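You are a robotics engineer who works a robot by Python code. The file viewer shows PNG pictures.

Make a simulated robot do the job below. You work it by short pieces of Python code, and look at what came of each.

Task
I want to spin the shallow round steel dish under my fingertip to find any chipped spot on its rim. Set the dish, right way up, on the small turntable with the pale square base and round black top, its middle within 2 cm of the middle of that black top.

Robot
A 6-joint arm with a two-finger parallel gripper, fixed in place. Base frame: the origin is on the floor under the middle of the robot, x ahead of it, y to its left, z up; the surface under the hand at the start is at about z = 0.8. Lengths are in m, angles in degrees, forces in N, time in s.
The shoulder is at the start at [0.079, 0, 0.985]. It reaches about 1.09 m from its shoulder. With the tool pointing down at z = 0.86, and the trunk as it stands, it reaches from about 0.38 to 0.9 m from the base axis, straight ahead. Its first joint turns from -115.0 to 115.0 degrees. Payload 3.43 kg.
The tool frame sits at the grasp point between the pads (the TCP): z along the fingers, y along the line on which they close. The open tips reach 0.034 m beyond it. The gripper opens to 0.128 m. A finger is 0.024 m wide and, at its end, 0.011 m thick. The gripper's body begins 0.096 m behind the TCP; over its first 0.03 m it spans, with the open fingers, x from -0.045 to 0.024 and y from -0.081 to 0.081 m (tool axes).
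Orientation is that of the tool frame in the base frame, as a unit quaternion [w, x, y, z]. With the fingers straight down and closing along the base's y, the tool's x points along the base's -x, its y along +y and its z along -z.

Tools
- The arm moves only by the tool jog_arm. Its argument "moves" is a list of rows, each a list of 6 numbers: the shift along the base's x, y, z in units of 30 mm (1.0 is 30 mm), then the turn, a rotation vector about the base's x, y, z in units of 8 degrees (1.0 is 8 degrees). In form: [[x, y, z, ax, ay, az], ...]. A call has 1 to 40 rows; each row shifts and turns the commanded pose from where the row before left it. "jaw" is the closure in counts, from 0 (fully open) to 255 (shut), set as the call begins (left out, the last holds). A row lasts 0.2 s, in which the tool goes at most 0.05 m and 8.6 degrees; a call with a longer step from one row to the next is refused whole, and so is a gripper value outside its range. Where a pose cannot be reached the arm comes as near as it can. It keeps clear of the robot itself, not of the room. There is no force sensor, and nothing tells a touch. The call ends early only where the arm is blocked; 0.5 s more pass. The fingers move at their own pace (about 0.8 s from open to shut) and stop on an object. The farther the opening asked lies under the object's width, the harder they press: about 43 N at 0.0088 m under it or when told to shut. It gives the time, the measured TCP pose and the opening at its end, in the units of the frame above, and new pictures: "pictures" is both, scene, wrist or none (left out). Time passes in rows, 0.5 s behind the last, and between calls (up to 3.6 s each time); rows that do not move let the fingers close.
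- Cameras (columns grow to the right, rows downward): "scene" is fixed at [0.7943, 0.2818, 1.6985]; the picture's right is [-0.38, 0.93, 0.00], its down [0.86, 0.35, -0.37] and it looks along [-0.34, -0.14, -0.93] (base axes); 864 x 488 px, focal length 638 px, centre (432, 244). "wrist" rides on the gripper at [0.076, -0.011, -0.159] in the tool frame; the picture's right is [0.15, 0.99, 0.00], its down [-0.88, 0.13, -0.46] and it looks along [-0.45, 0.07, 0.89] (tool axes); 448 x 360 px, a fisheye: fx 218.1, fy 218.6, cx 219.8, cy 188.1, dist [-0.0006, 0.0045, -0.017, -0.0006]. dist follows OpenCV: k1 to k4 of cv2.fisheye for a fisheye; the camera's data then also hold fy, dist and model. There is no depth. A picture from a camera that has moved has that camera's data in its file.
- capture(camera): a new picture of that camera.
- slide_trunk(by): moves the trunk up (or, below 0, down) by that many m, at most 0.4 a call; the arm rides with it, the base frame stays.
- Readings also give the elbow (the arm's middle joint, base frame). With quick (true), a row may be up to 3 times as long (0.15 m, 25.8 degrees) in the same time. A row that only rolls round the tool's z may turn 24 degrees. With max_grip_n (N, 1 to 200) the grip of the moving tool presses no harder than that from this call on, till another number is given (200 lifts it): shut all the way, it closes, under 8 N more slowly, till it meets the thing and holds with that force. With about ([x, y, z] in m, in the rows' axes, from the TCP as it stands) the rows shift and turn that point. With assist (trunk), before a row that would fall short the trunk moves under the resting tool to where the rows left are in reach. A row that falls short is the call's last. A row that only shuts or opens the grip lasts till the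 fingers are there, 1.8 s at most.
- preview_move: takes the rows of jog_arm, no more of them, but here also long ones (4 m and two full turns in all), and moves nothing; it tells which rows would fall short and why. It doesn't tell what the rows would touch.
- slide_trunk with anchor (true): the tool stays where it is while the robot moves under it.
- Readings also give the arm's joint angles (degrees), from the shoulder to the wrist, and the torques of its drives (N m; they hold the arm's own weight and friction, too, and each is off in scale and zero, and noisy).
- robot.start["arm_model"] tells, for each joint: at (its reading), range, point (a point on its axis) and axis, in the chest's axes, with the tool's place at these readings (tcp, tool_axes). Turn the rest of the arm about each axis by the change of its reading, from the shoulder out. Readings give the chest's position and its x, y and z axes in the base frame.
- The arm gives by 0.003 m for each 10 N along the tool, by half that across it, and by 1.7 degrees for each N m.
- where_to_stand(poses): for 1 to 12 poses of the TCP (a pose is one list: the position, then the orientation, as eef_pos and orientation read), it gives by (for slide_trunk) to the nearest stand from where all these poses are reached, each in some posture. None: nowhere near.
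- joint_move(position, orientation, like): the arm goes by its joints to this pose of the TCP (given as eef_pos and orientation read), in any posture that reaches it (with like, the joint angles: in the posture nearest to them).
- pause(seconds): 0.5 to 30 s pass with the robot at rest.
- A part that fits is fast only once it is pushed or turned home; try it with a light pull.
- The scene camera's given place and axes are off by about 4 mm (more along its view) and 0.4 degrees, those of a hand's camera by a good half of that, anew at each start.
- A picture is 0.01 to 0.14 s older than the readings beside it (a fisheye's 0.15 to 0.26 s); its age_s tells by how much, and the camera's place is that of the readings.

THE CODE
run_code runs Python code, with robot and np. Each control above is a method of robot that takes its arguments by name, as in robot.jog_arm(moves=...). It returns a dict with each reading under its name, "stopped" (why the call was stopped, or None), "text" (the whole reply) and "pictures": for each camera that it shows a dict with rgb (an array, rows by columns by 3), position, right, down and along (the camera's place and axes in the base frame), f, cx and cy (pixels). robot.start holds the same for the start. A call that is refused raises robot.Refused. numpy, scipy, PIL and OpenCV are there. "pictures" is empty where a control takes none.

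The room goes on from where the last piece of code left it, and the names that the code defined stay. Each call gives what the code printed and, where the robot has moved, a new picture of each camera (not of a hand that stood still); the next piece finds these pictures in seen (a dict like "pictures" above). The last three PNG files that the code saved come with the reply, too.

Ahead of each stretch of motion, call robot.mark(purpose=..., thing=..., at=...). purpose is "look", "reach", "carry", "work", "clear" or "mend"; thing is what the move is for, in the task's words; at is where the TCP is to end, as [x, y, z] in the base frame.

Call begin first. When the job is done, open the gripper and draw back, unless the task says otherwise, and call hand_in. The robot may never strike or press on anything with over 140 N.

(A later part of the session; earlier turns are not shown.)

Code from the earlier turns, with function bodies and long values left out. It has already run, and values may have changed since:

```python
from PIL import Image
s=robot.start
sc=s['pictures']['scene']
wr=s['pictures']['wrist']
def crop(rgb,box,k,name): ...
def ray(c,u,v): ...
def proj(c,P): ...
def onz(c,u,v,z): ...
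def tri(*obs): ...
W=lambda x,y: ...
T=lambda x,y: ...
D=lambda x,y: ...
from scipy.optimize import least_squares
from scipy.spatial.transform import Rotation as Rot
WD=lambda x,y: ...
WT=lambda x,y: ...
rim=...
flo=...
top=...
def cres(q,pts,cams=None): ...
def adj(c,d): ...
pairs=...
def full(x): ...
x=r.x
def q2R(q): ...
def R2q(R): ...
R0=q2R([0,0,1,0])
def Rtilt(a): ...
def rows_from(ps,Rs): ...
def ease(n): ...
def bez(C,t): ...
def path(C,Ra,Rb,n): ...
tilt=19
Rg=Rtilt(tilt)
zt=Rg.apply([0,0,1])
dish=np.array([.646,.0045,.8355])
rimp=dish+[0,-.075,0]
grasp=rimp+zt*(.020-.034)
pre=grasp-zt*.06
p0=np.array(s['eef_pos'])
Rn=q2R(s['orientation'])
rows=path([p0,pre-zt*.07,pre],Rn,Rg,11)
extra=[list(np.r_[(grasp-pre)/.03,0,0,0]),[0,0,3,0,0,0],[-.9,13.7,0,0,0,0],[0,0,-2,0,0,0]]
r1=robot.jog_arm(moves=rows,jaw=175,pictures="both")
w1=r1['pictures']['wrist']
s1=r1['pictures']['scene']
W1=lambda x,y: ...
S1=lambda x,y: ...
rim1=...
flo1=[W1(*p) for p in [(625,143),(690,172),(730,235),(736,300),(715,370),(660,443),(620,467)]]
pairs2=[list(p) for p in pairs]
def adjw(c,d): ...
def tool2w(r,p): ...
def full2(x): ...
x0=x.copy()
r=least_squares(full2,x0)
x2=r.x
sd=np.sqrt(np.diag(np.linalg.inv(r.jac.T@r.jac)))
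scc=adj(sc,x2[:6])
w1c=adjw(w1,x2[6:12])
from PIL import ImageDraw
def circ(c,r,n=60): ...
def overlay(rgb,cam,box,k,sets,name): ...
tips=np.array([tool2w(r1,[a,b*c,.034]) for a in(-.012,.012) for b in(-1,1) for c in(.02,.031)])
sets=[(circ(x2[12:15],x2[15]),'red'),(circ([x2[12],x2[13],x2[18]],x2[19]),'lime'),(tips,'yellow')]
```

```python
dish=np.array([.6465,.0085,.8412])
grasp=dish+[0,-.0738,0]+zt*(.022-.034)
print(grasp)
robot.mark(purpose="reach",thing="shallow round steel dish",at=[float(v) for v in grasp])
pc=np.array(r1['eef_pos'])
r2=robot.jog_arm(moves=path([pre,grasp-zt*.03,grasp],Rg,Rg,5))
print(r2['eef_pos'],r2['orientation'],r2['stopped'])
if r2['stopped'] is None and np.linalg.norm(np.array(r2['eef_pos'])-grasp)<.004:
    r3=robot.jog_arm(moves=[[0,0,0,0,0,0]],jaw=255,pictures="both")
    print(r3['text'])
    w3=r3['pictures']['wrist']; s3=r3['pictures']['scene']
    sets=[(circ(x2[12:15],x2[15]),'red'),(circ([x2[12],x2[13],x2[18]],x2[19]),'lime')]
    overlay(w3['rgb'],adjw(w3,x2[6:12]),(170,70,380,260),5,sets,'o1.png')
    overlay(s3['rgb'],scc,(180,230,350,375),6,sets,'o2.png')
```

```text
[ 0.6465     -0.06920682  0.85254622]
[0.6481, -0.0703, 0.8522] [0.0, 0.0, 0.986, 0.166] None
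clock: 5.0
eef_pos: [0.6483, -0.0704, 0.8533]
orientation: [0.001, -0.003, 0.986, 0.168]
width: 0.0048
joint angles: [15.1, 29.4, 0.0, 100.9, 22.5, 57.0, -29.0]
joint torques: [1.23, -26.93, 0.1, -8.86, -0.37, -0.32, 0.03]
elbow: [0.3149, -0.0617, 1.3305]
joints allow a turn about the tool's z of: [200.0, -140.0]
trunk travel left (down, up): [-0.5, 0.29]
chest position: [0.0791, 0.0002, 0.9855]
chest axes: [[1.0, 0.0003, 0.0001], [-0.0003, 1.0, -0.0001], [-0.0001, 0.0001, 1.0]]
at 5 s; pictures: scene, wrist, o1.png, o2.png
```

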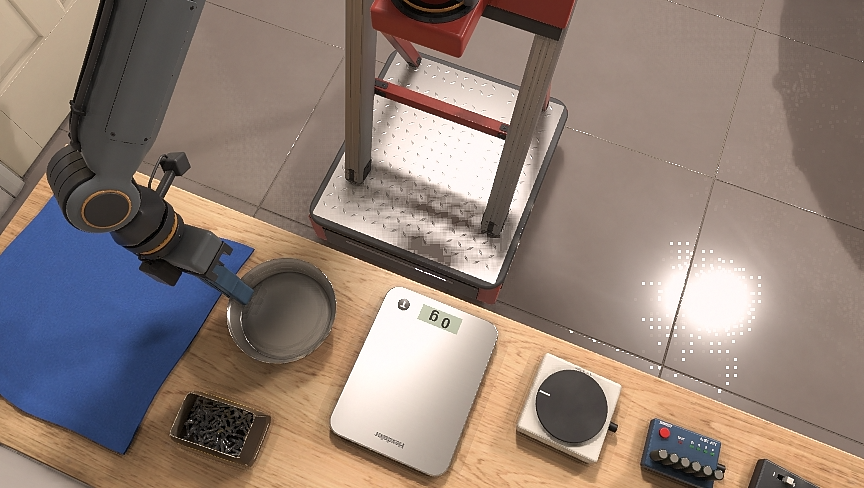

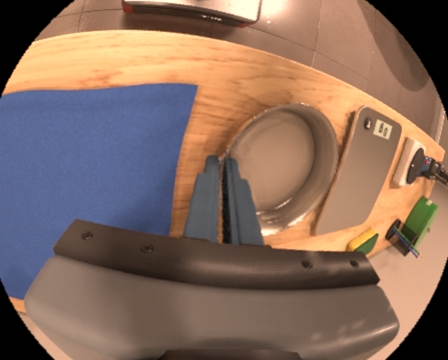

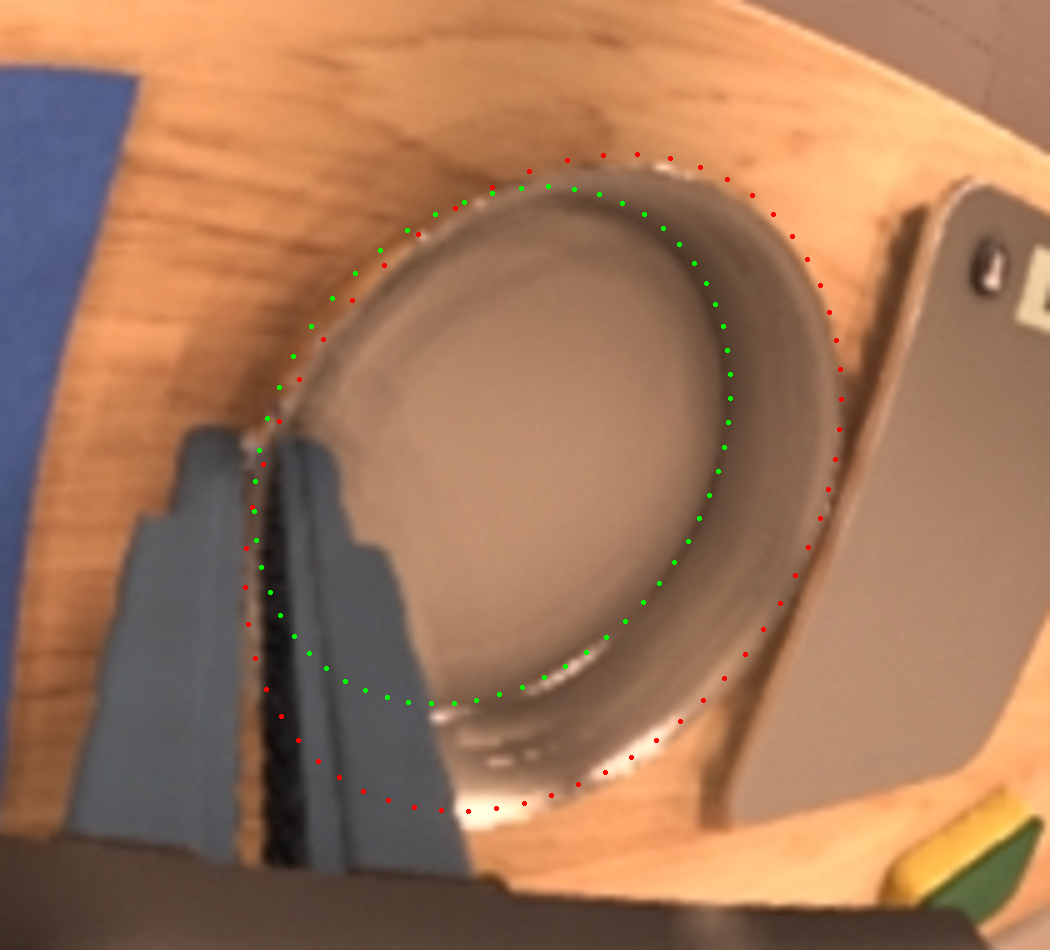

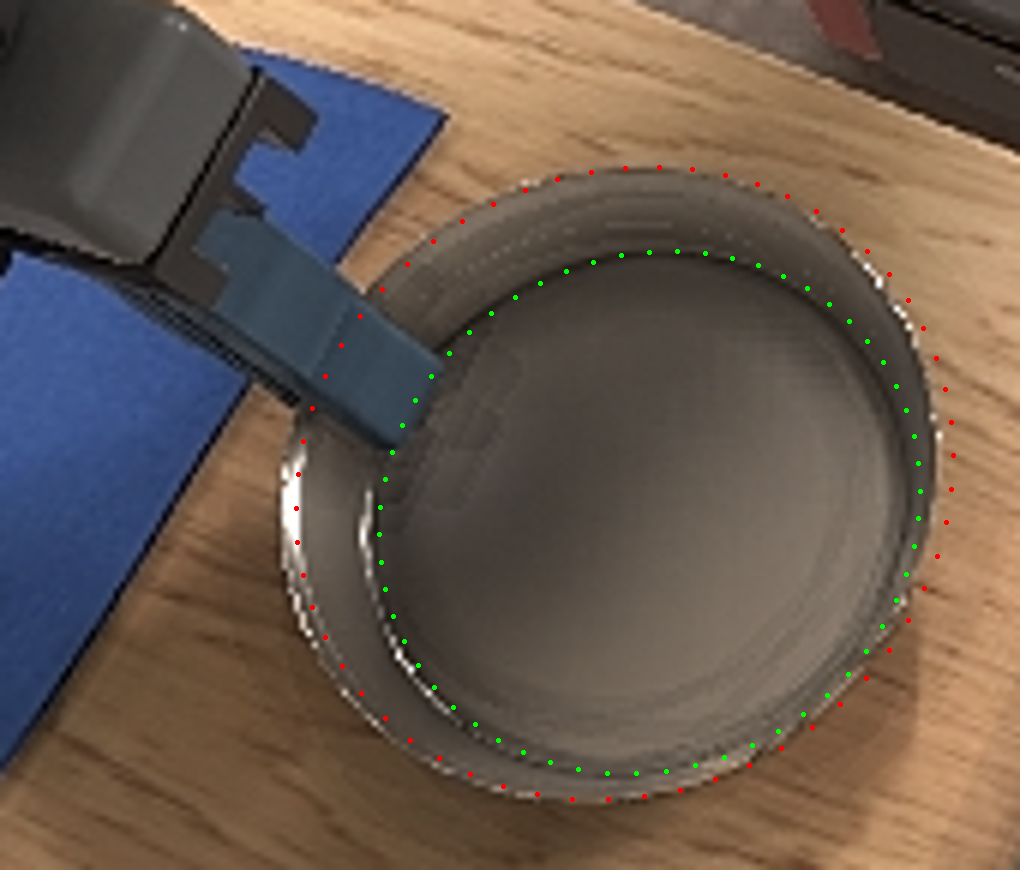

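```python
ttc=np.array([.6175,.4164,.8363])
place=np.array([ttc[0],ttc[1]-.076,.8533+.034])
robot.mark(purpose="carry",thing="shallow round steel dish",at=[float(v) for v in place])
lift=grasp+[-.002,.02,.08]
r4=robot.jog_arm(moves=path([grasp,grasp+[0,0,.06],lift],Rg,Rg,6),pictures="both")
print(r4['text'])
w4=r4['pictures']['wrist']; s4=r4['pictures']['scene']
crop(w4['rgb'],(190,80,360,250),6,'w4.png')
crop(s4['rgb'],(190,240,360,390),6,'s4.png')
```

```text
clock: 6.7
eef_pos: [0.6441, -0.0493, 0.932]
orientation: [-0.001, 0.0, 0.987, 0.162]
width: 0.0047
joint angles: [13.0, 22.9, 0.0, 98.9, 20.3, 64.1, -22.9]
joint torques: [-0.21, -28.16, -0.14, -11.32, 1.04, 0.26, -0.04]
elbow: [0.273, -0.0446, 1.3546]
joints allow a turn about the tool's z of: [190.0, -150.0]
trunk travel left (down, up): [-0.5, 0.29]
chest position: [0.0794, 0.0001, 0.9854]
chest axes: [[1.0, 0.0, -0.0001], [0.0, 1.0, 0.0], [0.0001, 0.0, 1.0]]
at 7 s; pictures: scene, wrist, w4.png, s4.png
```

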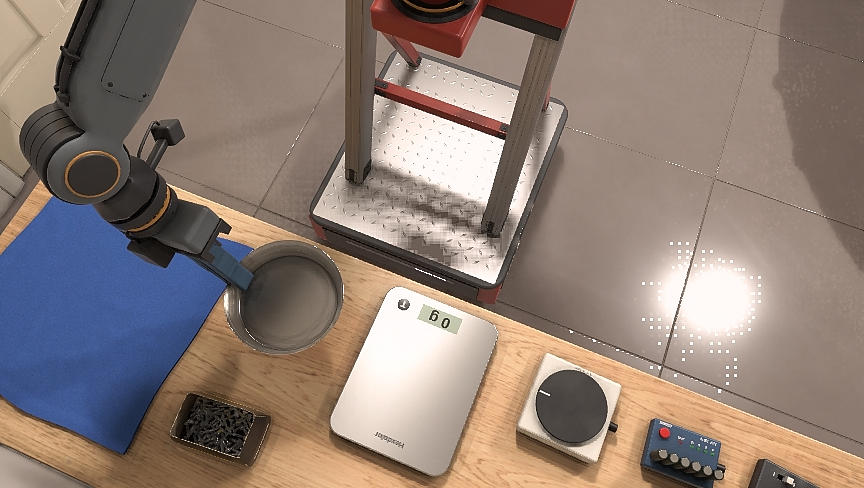

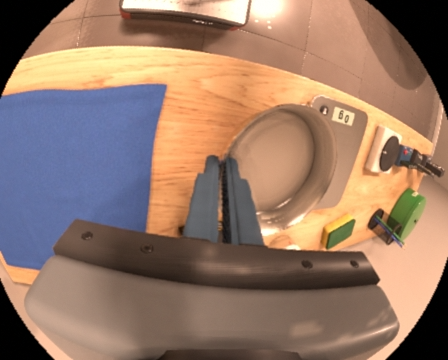

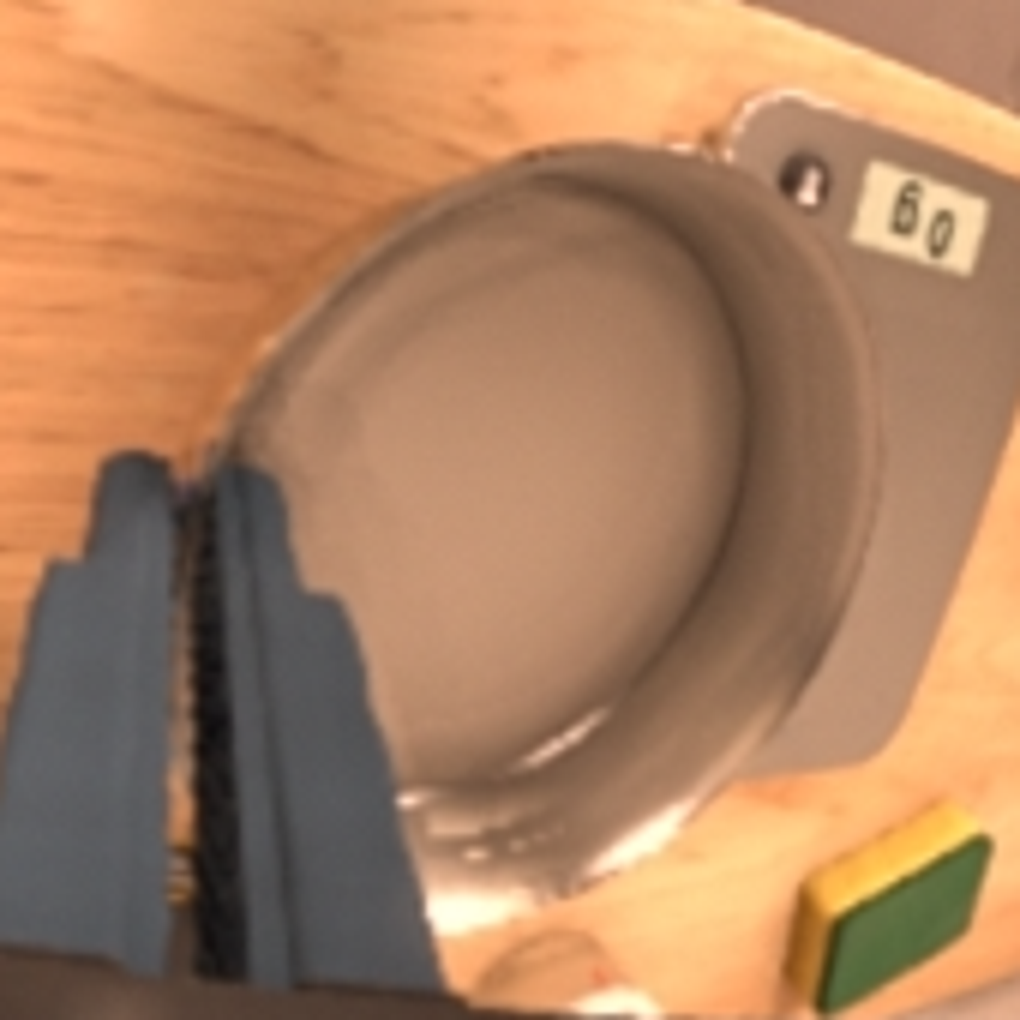

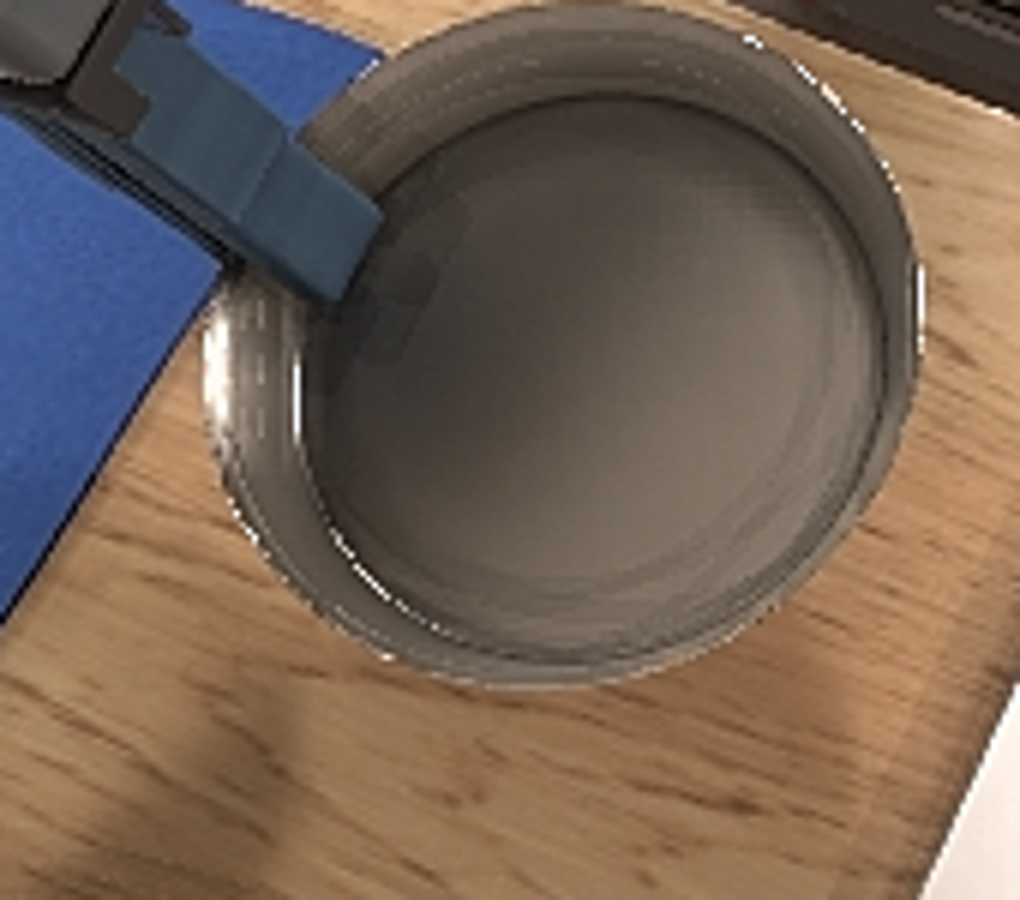

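```python
w4c=adjw(w4,x2[6:12])
W4=lambda x,y:(w4c,190+x/6-.5,80+y/6-.5)
S4=lambda x,y:(scc,190+x/6-.5,240+y/6-.5)
rim4=[W4(*p) for p in [(610,142),(520,155),(420,200),(330,275),(250,375),(790,205),(850,290),(882,420),(872,540),(830,655),(760,760),(670,845),(560,900),(450,932)]]+\
     [S4(*p) for p in [(590,1),(470,14),(370,66),(204,370),(222,480),(290,590),(400,665),(540,690),(680,665),(790,600),(875,490),(922,350),(910,230),(850,115),(750,36)]]
flo4=[W4(*p) for p in [(560,176),(650,205),(715,275),(748,380),(738,490),(690,605),(600,718),(530,762)]]+\
     [S4(*p) for p in [(610,96),(500,115),(400,178),(298,400),(335,535),(420,622),(560,662),(740,118),(830,195),(885,330)]]
def pres(c,n,rad,pts):
    out=[]
    for cam,u,v in pts:
        o,d=ray(cam,u,v); p=o+d*((c-o)@n)/(d@n); out.append(np.linalg.norm(p-c)-rad)
    return np.array(out)
def fitdish(rimP,floP,c0):
    def f(q):
        n=Rot.from_rotvec([q[3],q[4],0]).apply([0,0,1])
        return np.r_[pres(q[:3],n,.0751,rimP),pres(q[:3]-n*.028,n,.0636,floP)*.7]
    r=least_squares(f,np.r_[c0,0,0]); sd=np.sqrt(np.diag(np.linalg.inv(r.jac.T@r.jac)))*np.std(r.fun)
    print('centre',r.x[:3].round(4),'tilt',np.degrees(r.x[3:]).round(2),'rms',np.std(r.fun).round(4),'sd',sd[:3].round(4),np.degrees(sd[3:]).round(2)); return r.x
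q4=fitdish(rim4,flo4,[.645,.026,.92])
print(q4[:3]-r4['eef_pos'])
crop(w4['rgb'],(350,110,420,190),12,'wt.png')
overlay(w4['rgb'],w4c,(350,110,420,190),12,[(circ(ttc,.0474,30),'red')],'o1.png')
```

```text
centre [0.6447 0.0263 0.9223] tilt [-0.19  0.27] rms 0.0008 sd [0.0002 0.0002 0.0003] [0.29 0.28]
[ 0.00056946  0.07559383 -0.0096999 ]
at 7 s; pictures: wt.png, o1.png
```

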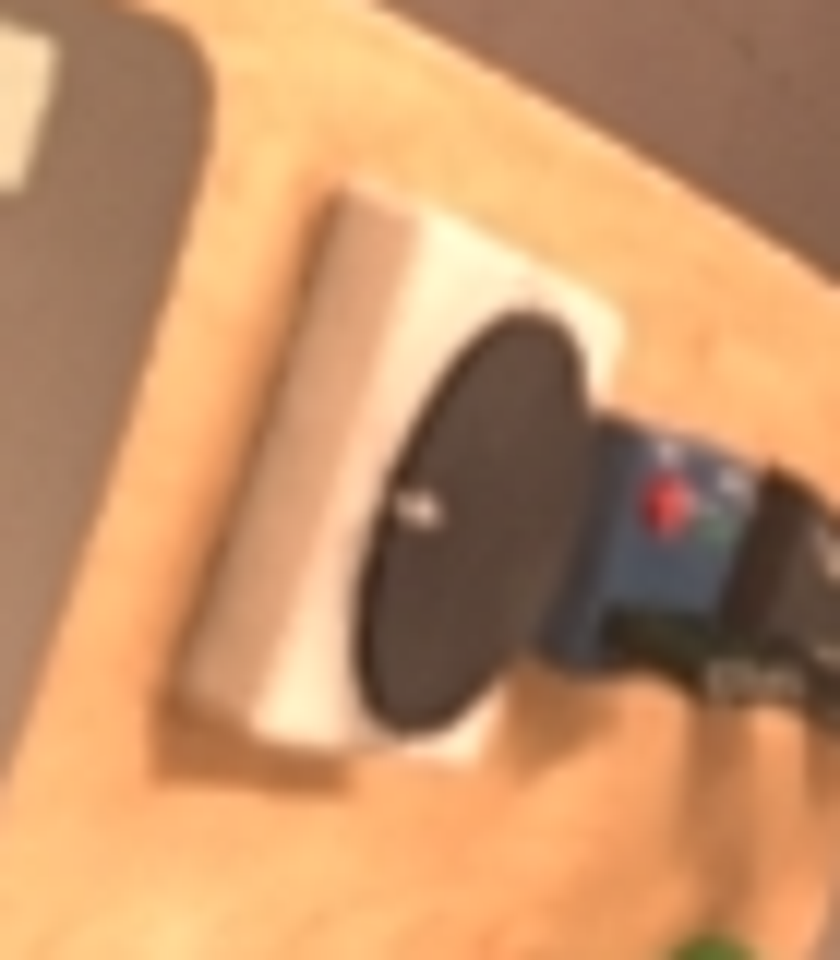

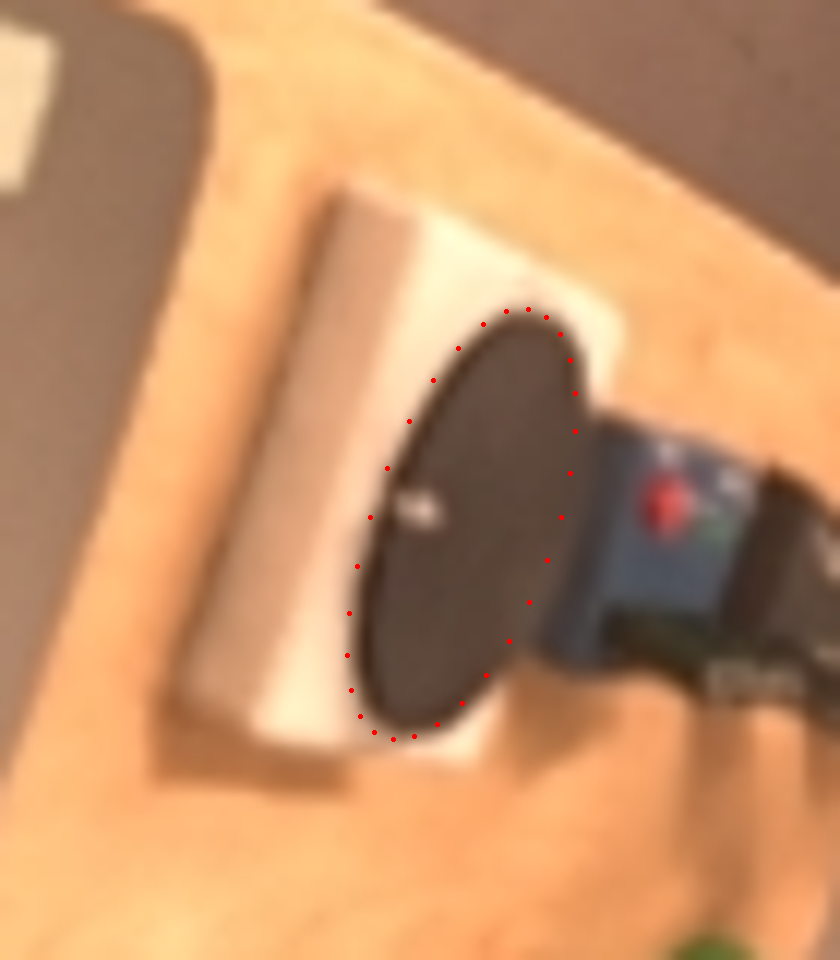

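```python
WT4=lambda x,y:(w4c,350+x/12-.5,110+y/12-.5)
Tc=lambda x,y:(scc,500+x/7-.5,335+y/7-.5)
print('mark',tri(Tc(315,406),WT4(420,508)))
a=tri(Tc(332,126),WT4(422,212)); b=tri(Tc(120,640),WT4(252,737)); print('base top corners',a,b, tri(Tc(850,355),WT4(627,320)),tri(Tc(678,888),WT4(472,765)))
for p,px in((a[0],(342,185)),(b[0],(178,702))):
    o,d=ray(*WT4(*px)); t=(p[1]-o[1])/d[1]; print('base bottom',(o+t*d).round(4))
top4=[WT4(*p) for p in [(525,310),(470,345),(415,430),(372,540),(355,640),(375,715),(410,738),(460,715),(585,390),(570,335)]]
topc=[(scc,u,v) for c,u,v in top if c is sc]
r=least_squares(cres,[.617,.416,.838,.047],args=(top4+topc,)); print(r.x.round(4),np.std(r.fun))
W4f=lambda u,v:(w4c,u,v)
print('cloth',tri((scc,*D(312,66)[1:]),(w4c,166.5,84.5)))
```

```text
mark (array([0.6156, 0.3779, 0.8417]), [0.0009, 0.0009])
base top corners (array([0.5613, 0.3648, 0.8292]), [0.0002, 0.0002]) (array([0.6688, 0.3592, 0.8327]), [0.0006, 0.0006]) (array([0.5649, 0.4702, 0.8339]), [0.0016, 0.0016]) (array([0.6708, 0.4683, 0.834 ]), [0.0009, 0.0009])
base bottom [0.5623 0.3648 0.8098]
base bottom [0.6699 0.3592 0.8136]
[0.6172 0.4162 0.8383 0.0472] 0.000816546712103976
cloth (array([ 0.5751, -0.0865,  0.8038]), [0.0002, 0.0002])
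at 7 s; pictures: none, as the robot has not moved
```

```python
ttc=np.array([.6173,.4163,.840])
place=np.array([ttc[0]-.0005,ttc[1]-.0756,.8895])
robot.mark(purpose="carry",thing="shallow round steel dish",at=[float(v) for v in place])
C=[lift,lift+[-.007,.12,.012],place+[0,0,.06],place+[0,0,.055],place+[0,0,.045],place]
tt=np.linspace(0,1,800); P=np.array([bez(C,t) for t in tt]); L=np.r_[0,np.cumsum(np.linalg.norm(np.diff(P,axis=0),axis=1))]
v=np.array([4,12,21,29,35,38,39,39,38,35,31,26,21,16,12,9,7,5,4,3,2,1.]); e=np.r_[0,np.cumsum(v)]/v.sum()
ps=[bez(C,np.interp(u*L[-1],L,tt)) for u in e]
print(np.round(np.array(ps)-place,3)[8:].tolist())
rows=rows_from(ps,[Rg]*len(ps))
r5=robot.jog_arm(moves=rows,pictures="both")
print(r5['text'])
w5=r5['pictures']['wrist']; s5=r5['pictures']['scene']
crop(w5['rgb'],(190,80,360,250),6,'w5.png')
crop(s5['rgb'],(490,310,660,480),6,'s5.png')
```

```text
[[0.013, -0.172, 0.054], [0.01, -0.134, 0.055], [0.007, -0.099, 0.054], [0.005, -0.068, 0.054], [0.003, -0.042, 0.052], [0.002, -0.021, 0.048], [0.001, -0.007, 0.042], [0.0, -0.001, 0.031], [0.0, -0.0, 0.022], [0.0, -0.0, 0.015], [0.0, -0.0, 0.01], [0.0, -0.0, 0.006], [0.0, -0.0, 0.003], [0.0, -0.0, 0.001], [0.0, 0.0, 0.0]]
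clock: 11.4
eef_pos: [0.6176, 0.3412, 0.8911]
orientation: [-0.001, -0.002, 0.986, 0.169]
width: 0.0047
joint angles: [-25.5, 27.7, 0.0, 97.8, 23.7, 48.5, 10.4]
joint torques: [0.04, -29.4, -0.08, -10.18, 0.48, -0.31, 0.06]
elbow: [0.2876, 0.1017, 1.3384]
joints allow a turn about the tool's z of: [160.0, -180.0]
trunk travel left (down, up): [-0.5, 0.29]
chest position: [0.0793, 0.0001, 0.9855]
chest axes: [[1.0, -0.0001, -0.0001], [0.0001, 1.0, 0.0], [0.0001, 0.0, 1.0]]
at 11 s; pictures: scene, wrist, w5.png, s5.png
```

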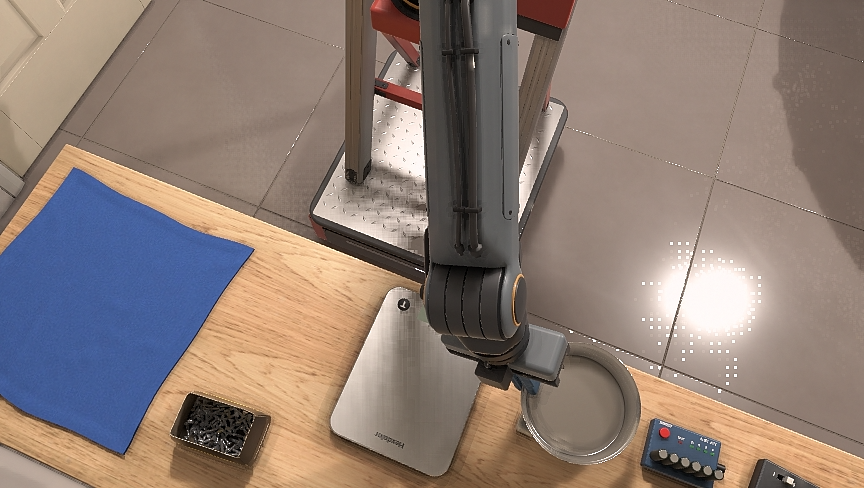

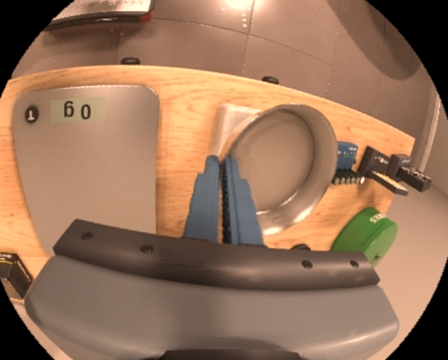

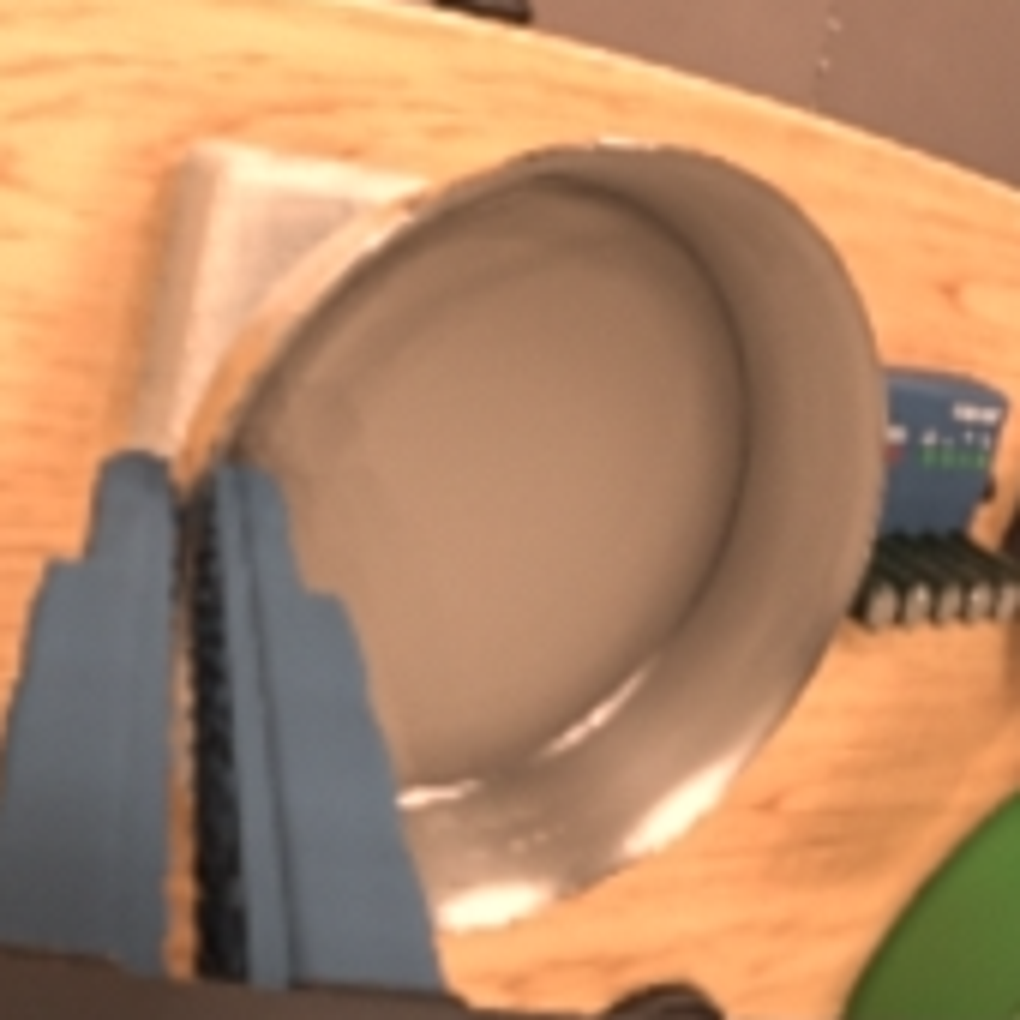

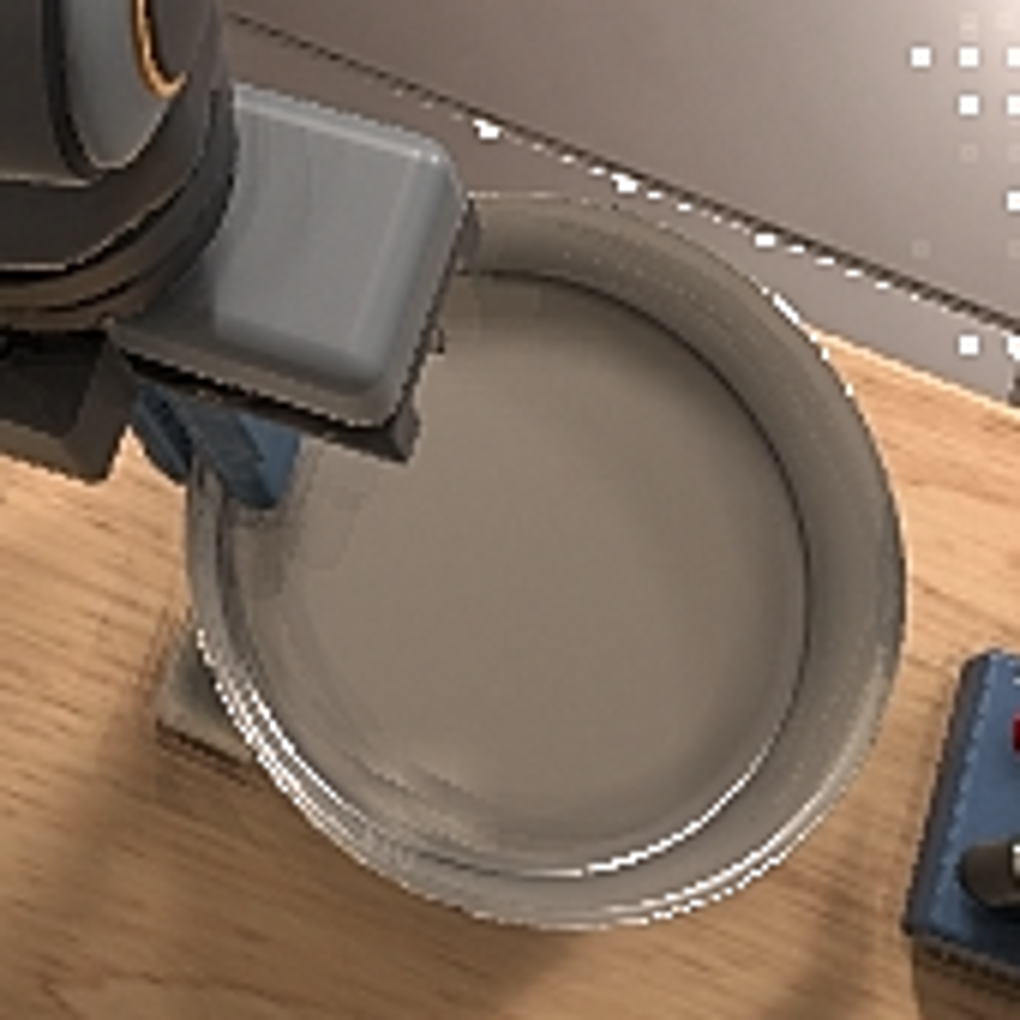

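```python
w5c=adjw(w5,x2[6:12])
W5=lambda x,y:(w5c,190+x/6-.5,80+y/6-.5)
S5=lambda x,y:(scc,490+x/6-.5,310+y/6-.5)
rim5=[W5(*p) for p in [(610,141),(520,155),(420,203),(330,275),(250,378),(720,160),(800,210),(858,300),(886,420),(874,540),(832,655),(760,760),(670,845),(560,898),(450,930)]]+\
     [S5(*p) for p in [(500,191),(620,205),(780,295),(850,390),(907,570),(890,720),(820,830),(720,902),(580,930),(440,903),(320,830),(230,715),(187,560)]]
flo5=[W5(*p) for p in [(560,177),(650,205),(715,280),(748,390),(738,490),(692,605),(600,715)]]+\
     [S5(*p) for p in [(500,272),(620,302),(730,380),(795,490),(808,600),(770,745),(680,840),(570,875),(420,845),(290,742)]]
q5=fitdish(rim5,flo5,[.617,.416,.88]); print(q5[:3]-ttc, q5[:3]-r5['eef_pos'])
print('base corner',tri(Tc(332,126),W5(228,152)))
```

```text
centre [0.6168 0.4182 0.8808] tilt [ 0.4  -0.01] rms 0.0008 sd [0.0002 0.0003 0.0004] [0.32 0.31]
[-0.00045091  0.00189067  0.04081389] [-0.00075091  0.07699067 -0.01028611]
base corner (array([0.56  , 0.3652, 0.8226]), [0.0004, 0.0004])
at 11 s; pictures: none, as the robot has not moved
```

```python
away=place+[-.04,-.08,.15]
robot.mark(purpose="clear",thing="shallow round steel dish",at=[float(v) for v in away])
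r6=robot.jog_arm(moves=[[0,0,0,0,0,0]],jaw=175)
print(r6['eef_pos'],r6['orientation'],r6['width'])
if r6['width']>.03:
    r7=robot.jog_arm(moves=path([place,place-zt*.09,away],Rg,Rtilt(8),8),jaw=0,pictures="both")
    print(r7['text'])
    w7=r7['pictures']['wrist']; s7=r7['pictures']['scene']
    crop(w7['rgb'],(220,110,380,260),6,'w7.png')
    crop(s7['rgb'],(490,310,660,480),6,'s7.png')
```

```text
[0.6179, 0.3415, 0.8906] [-0.001, -0.002, 0.986, 0.166] 0.0398
clock: 14.1
eef_pos: [0.5766, 0.2623, 1.039]
orientation: [0.0, 0.002, 0.997, 0.071]
width: 0.1276
joint angles: [-24.3, 13.2, 0.0, 95.6, 8.0, 68.0, 21.6]
joint torques: [0.0, -21.98, -0.15, -11.15, -0.01, 0.0, -0.09]
elbow: [0.2029, 0.0551, 1.3865]
joints allow a turn about the tool's z of: [150.0, -190.0]
trunk travel left (down, up): [-0.5, 0.29]
chest position: [0.0793, 0.0001, 0.9854]
chest axes: [[1.0, 0.0, 0.0], [0.0, 1.0, 0.0], [0.0, 0.0, 1.0]]
at 14 s; pictures: scene, wrist, w7.png, s7.png
```

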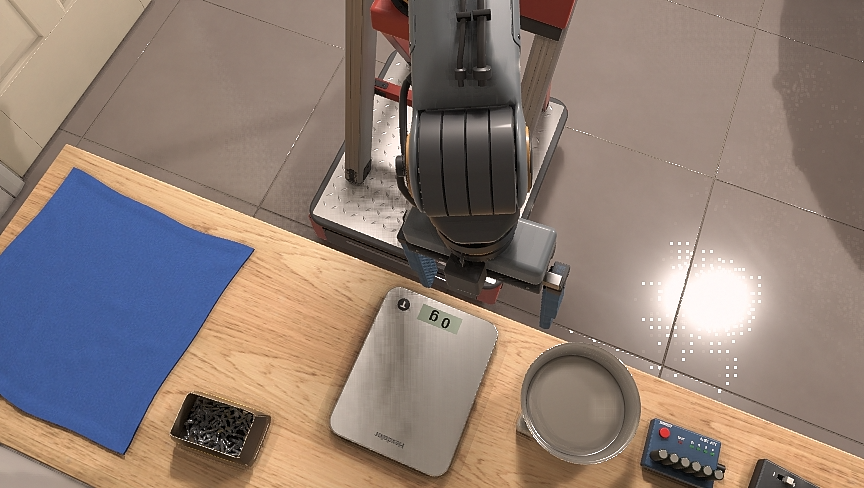

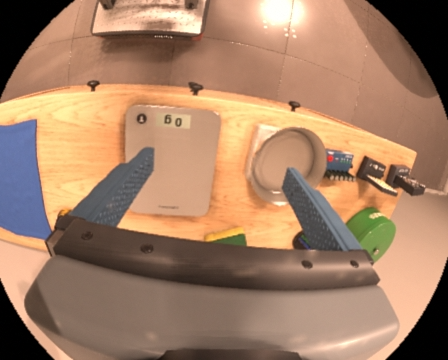

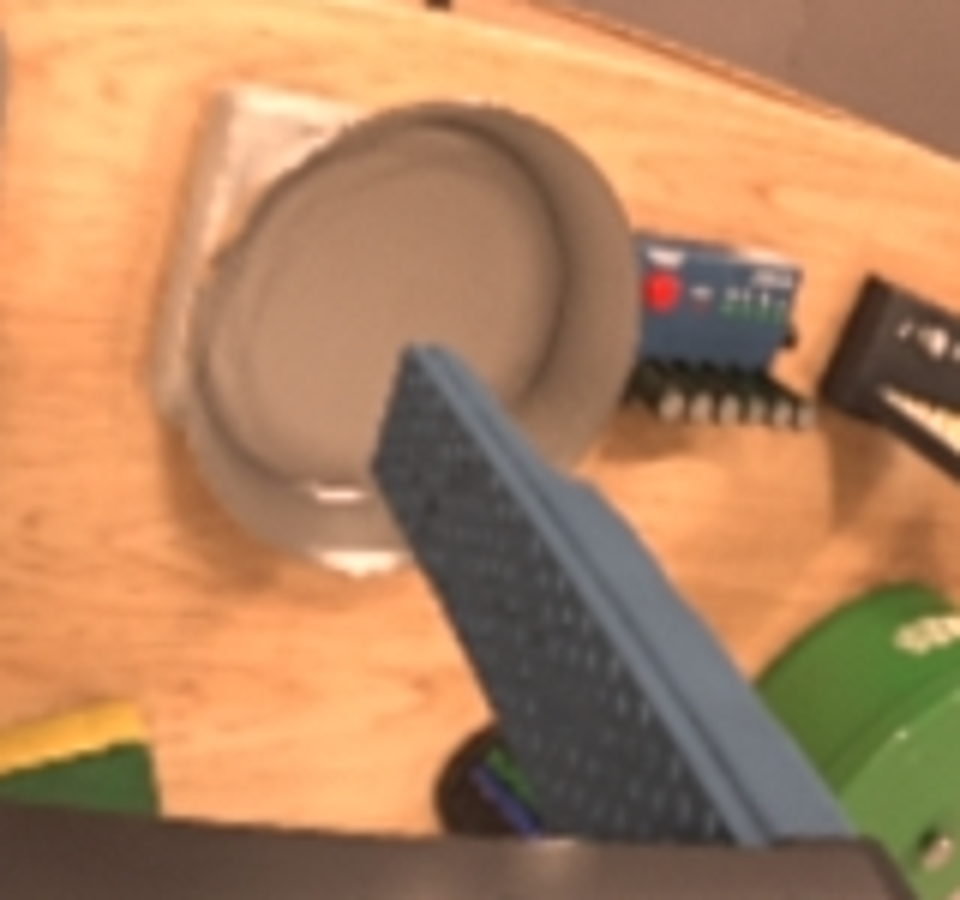

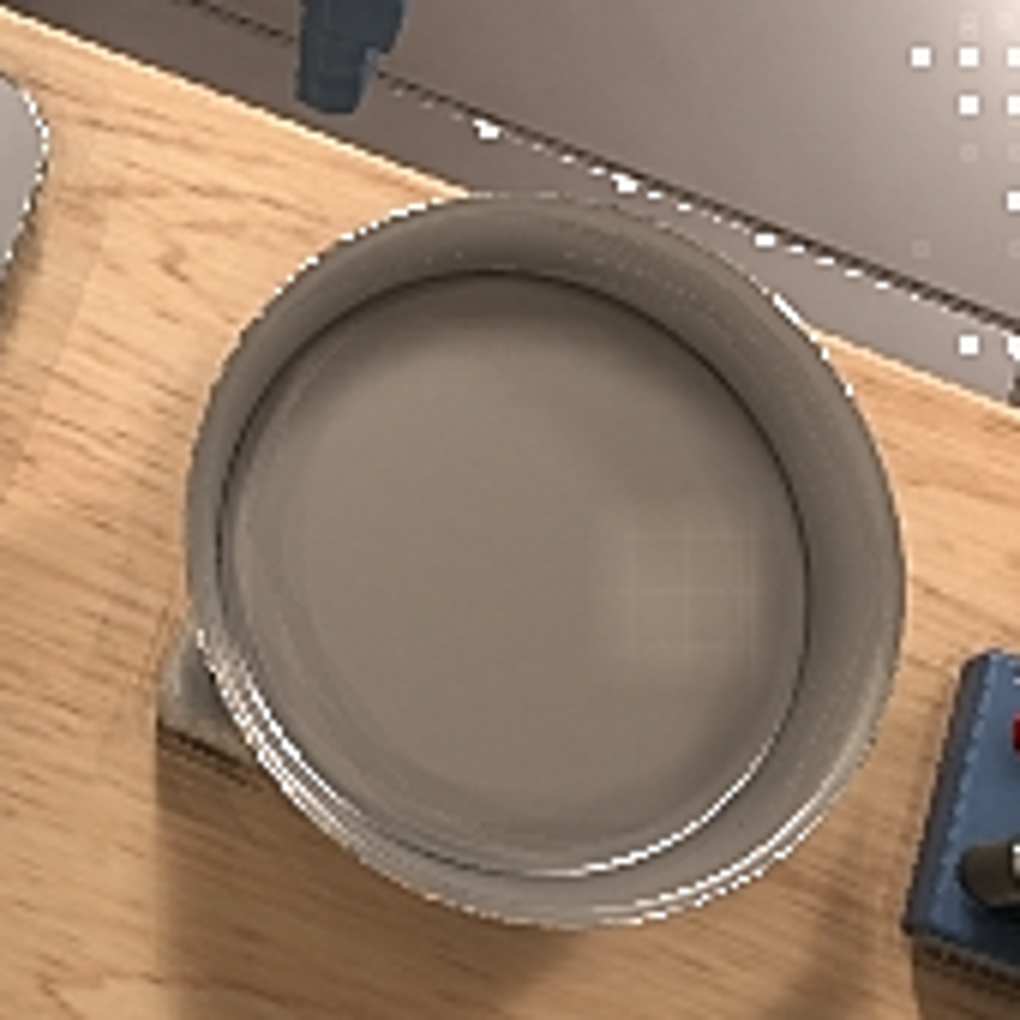

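```python
w7c=adjw(w7,x2[6:12])
W7=lambda x,y:(w7c,220+x/6-.5,110+y/6-.5)
rim7=[W7(*p) for p in [(450,100),(360,122),(270,185),(205,285),(187,400),(215,490),(280,550),(360,574),(580,455),(628,380),(640,290),(615,195),(545,125)]]+\
     [S5(*p) for p in [(500,191),(380,218),(270,300),(205,410),(620,205),(780,295),(850,390),(907,570),(890,720),(820,830),(720,902),(580,929),(440,903),(320,830),(230,715),(186,540)]]
flo7=[S5(*p) for p in [(500,271),(370,300),(265,400),(222,540),(620,302),(730,380),(795,490),(808,600),(770,745),(680,840),(570,875),(420,845),(290,742)]]
q7=fitdish(rim7,flo7,[.617,.416,.88]); print('off centre mm',1000*np.linalg.norm(q7[:2]-ttc[:2]))
Image.fromarray(((sc['rgb'].astype(float)+s7['rgb'])/2).astype(np.uint8)[130:]).resize((1728,716),Image.BICUBIC).save('blend.png')
```

```text
centre [0.6173 0.4179 0.8797] tilt [-0.79  0.57] rms 0.001 sd [0.0003 0.0003 0.0007] [0.51 0.61]
off centre mm 1.5631652364883732
at 14 s; pictures: blend.png
```

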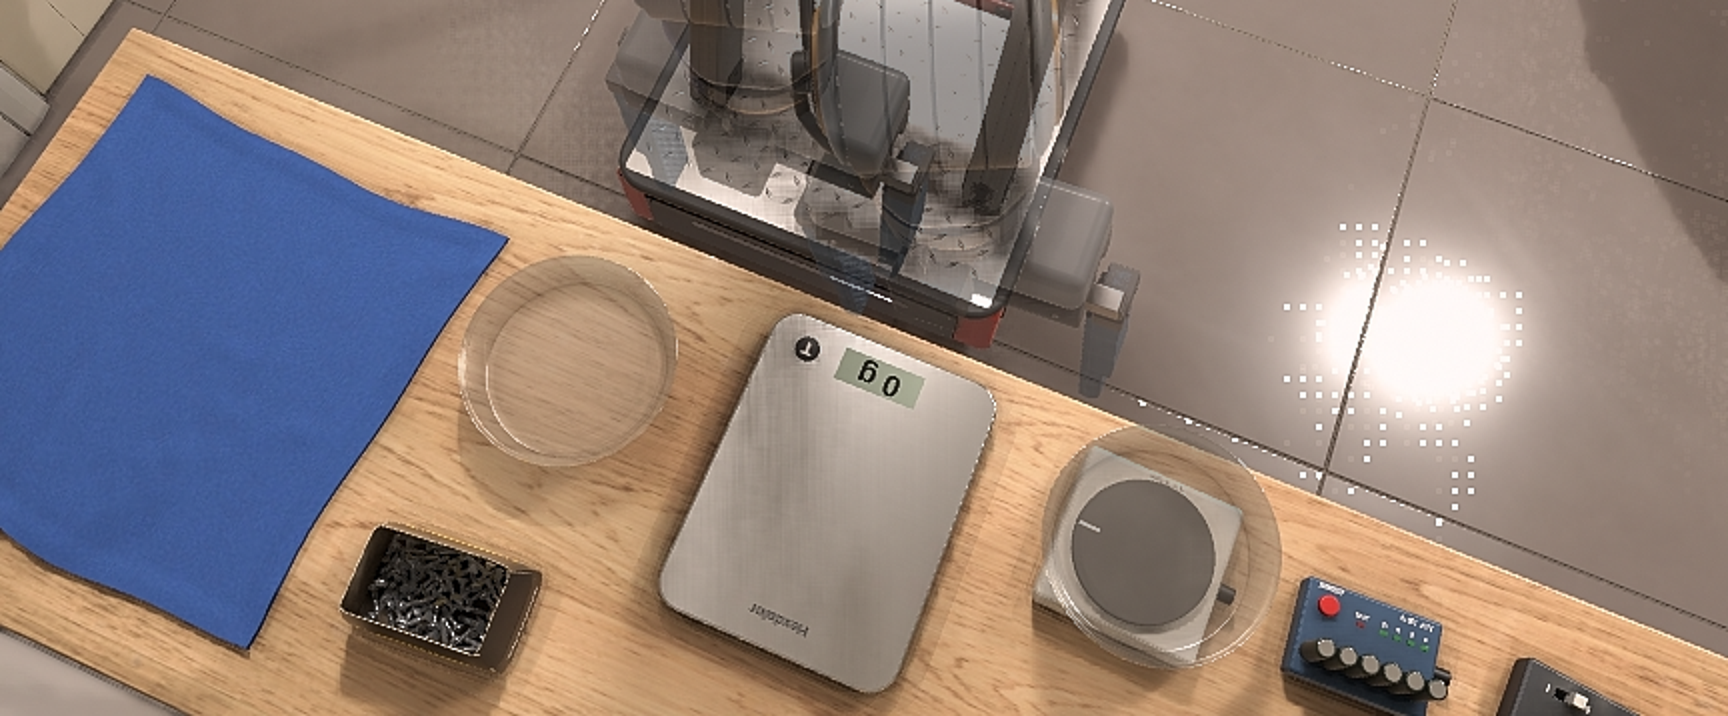

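Request:
hand_in()

```text
Handed in.
```

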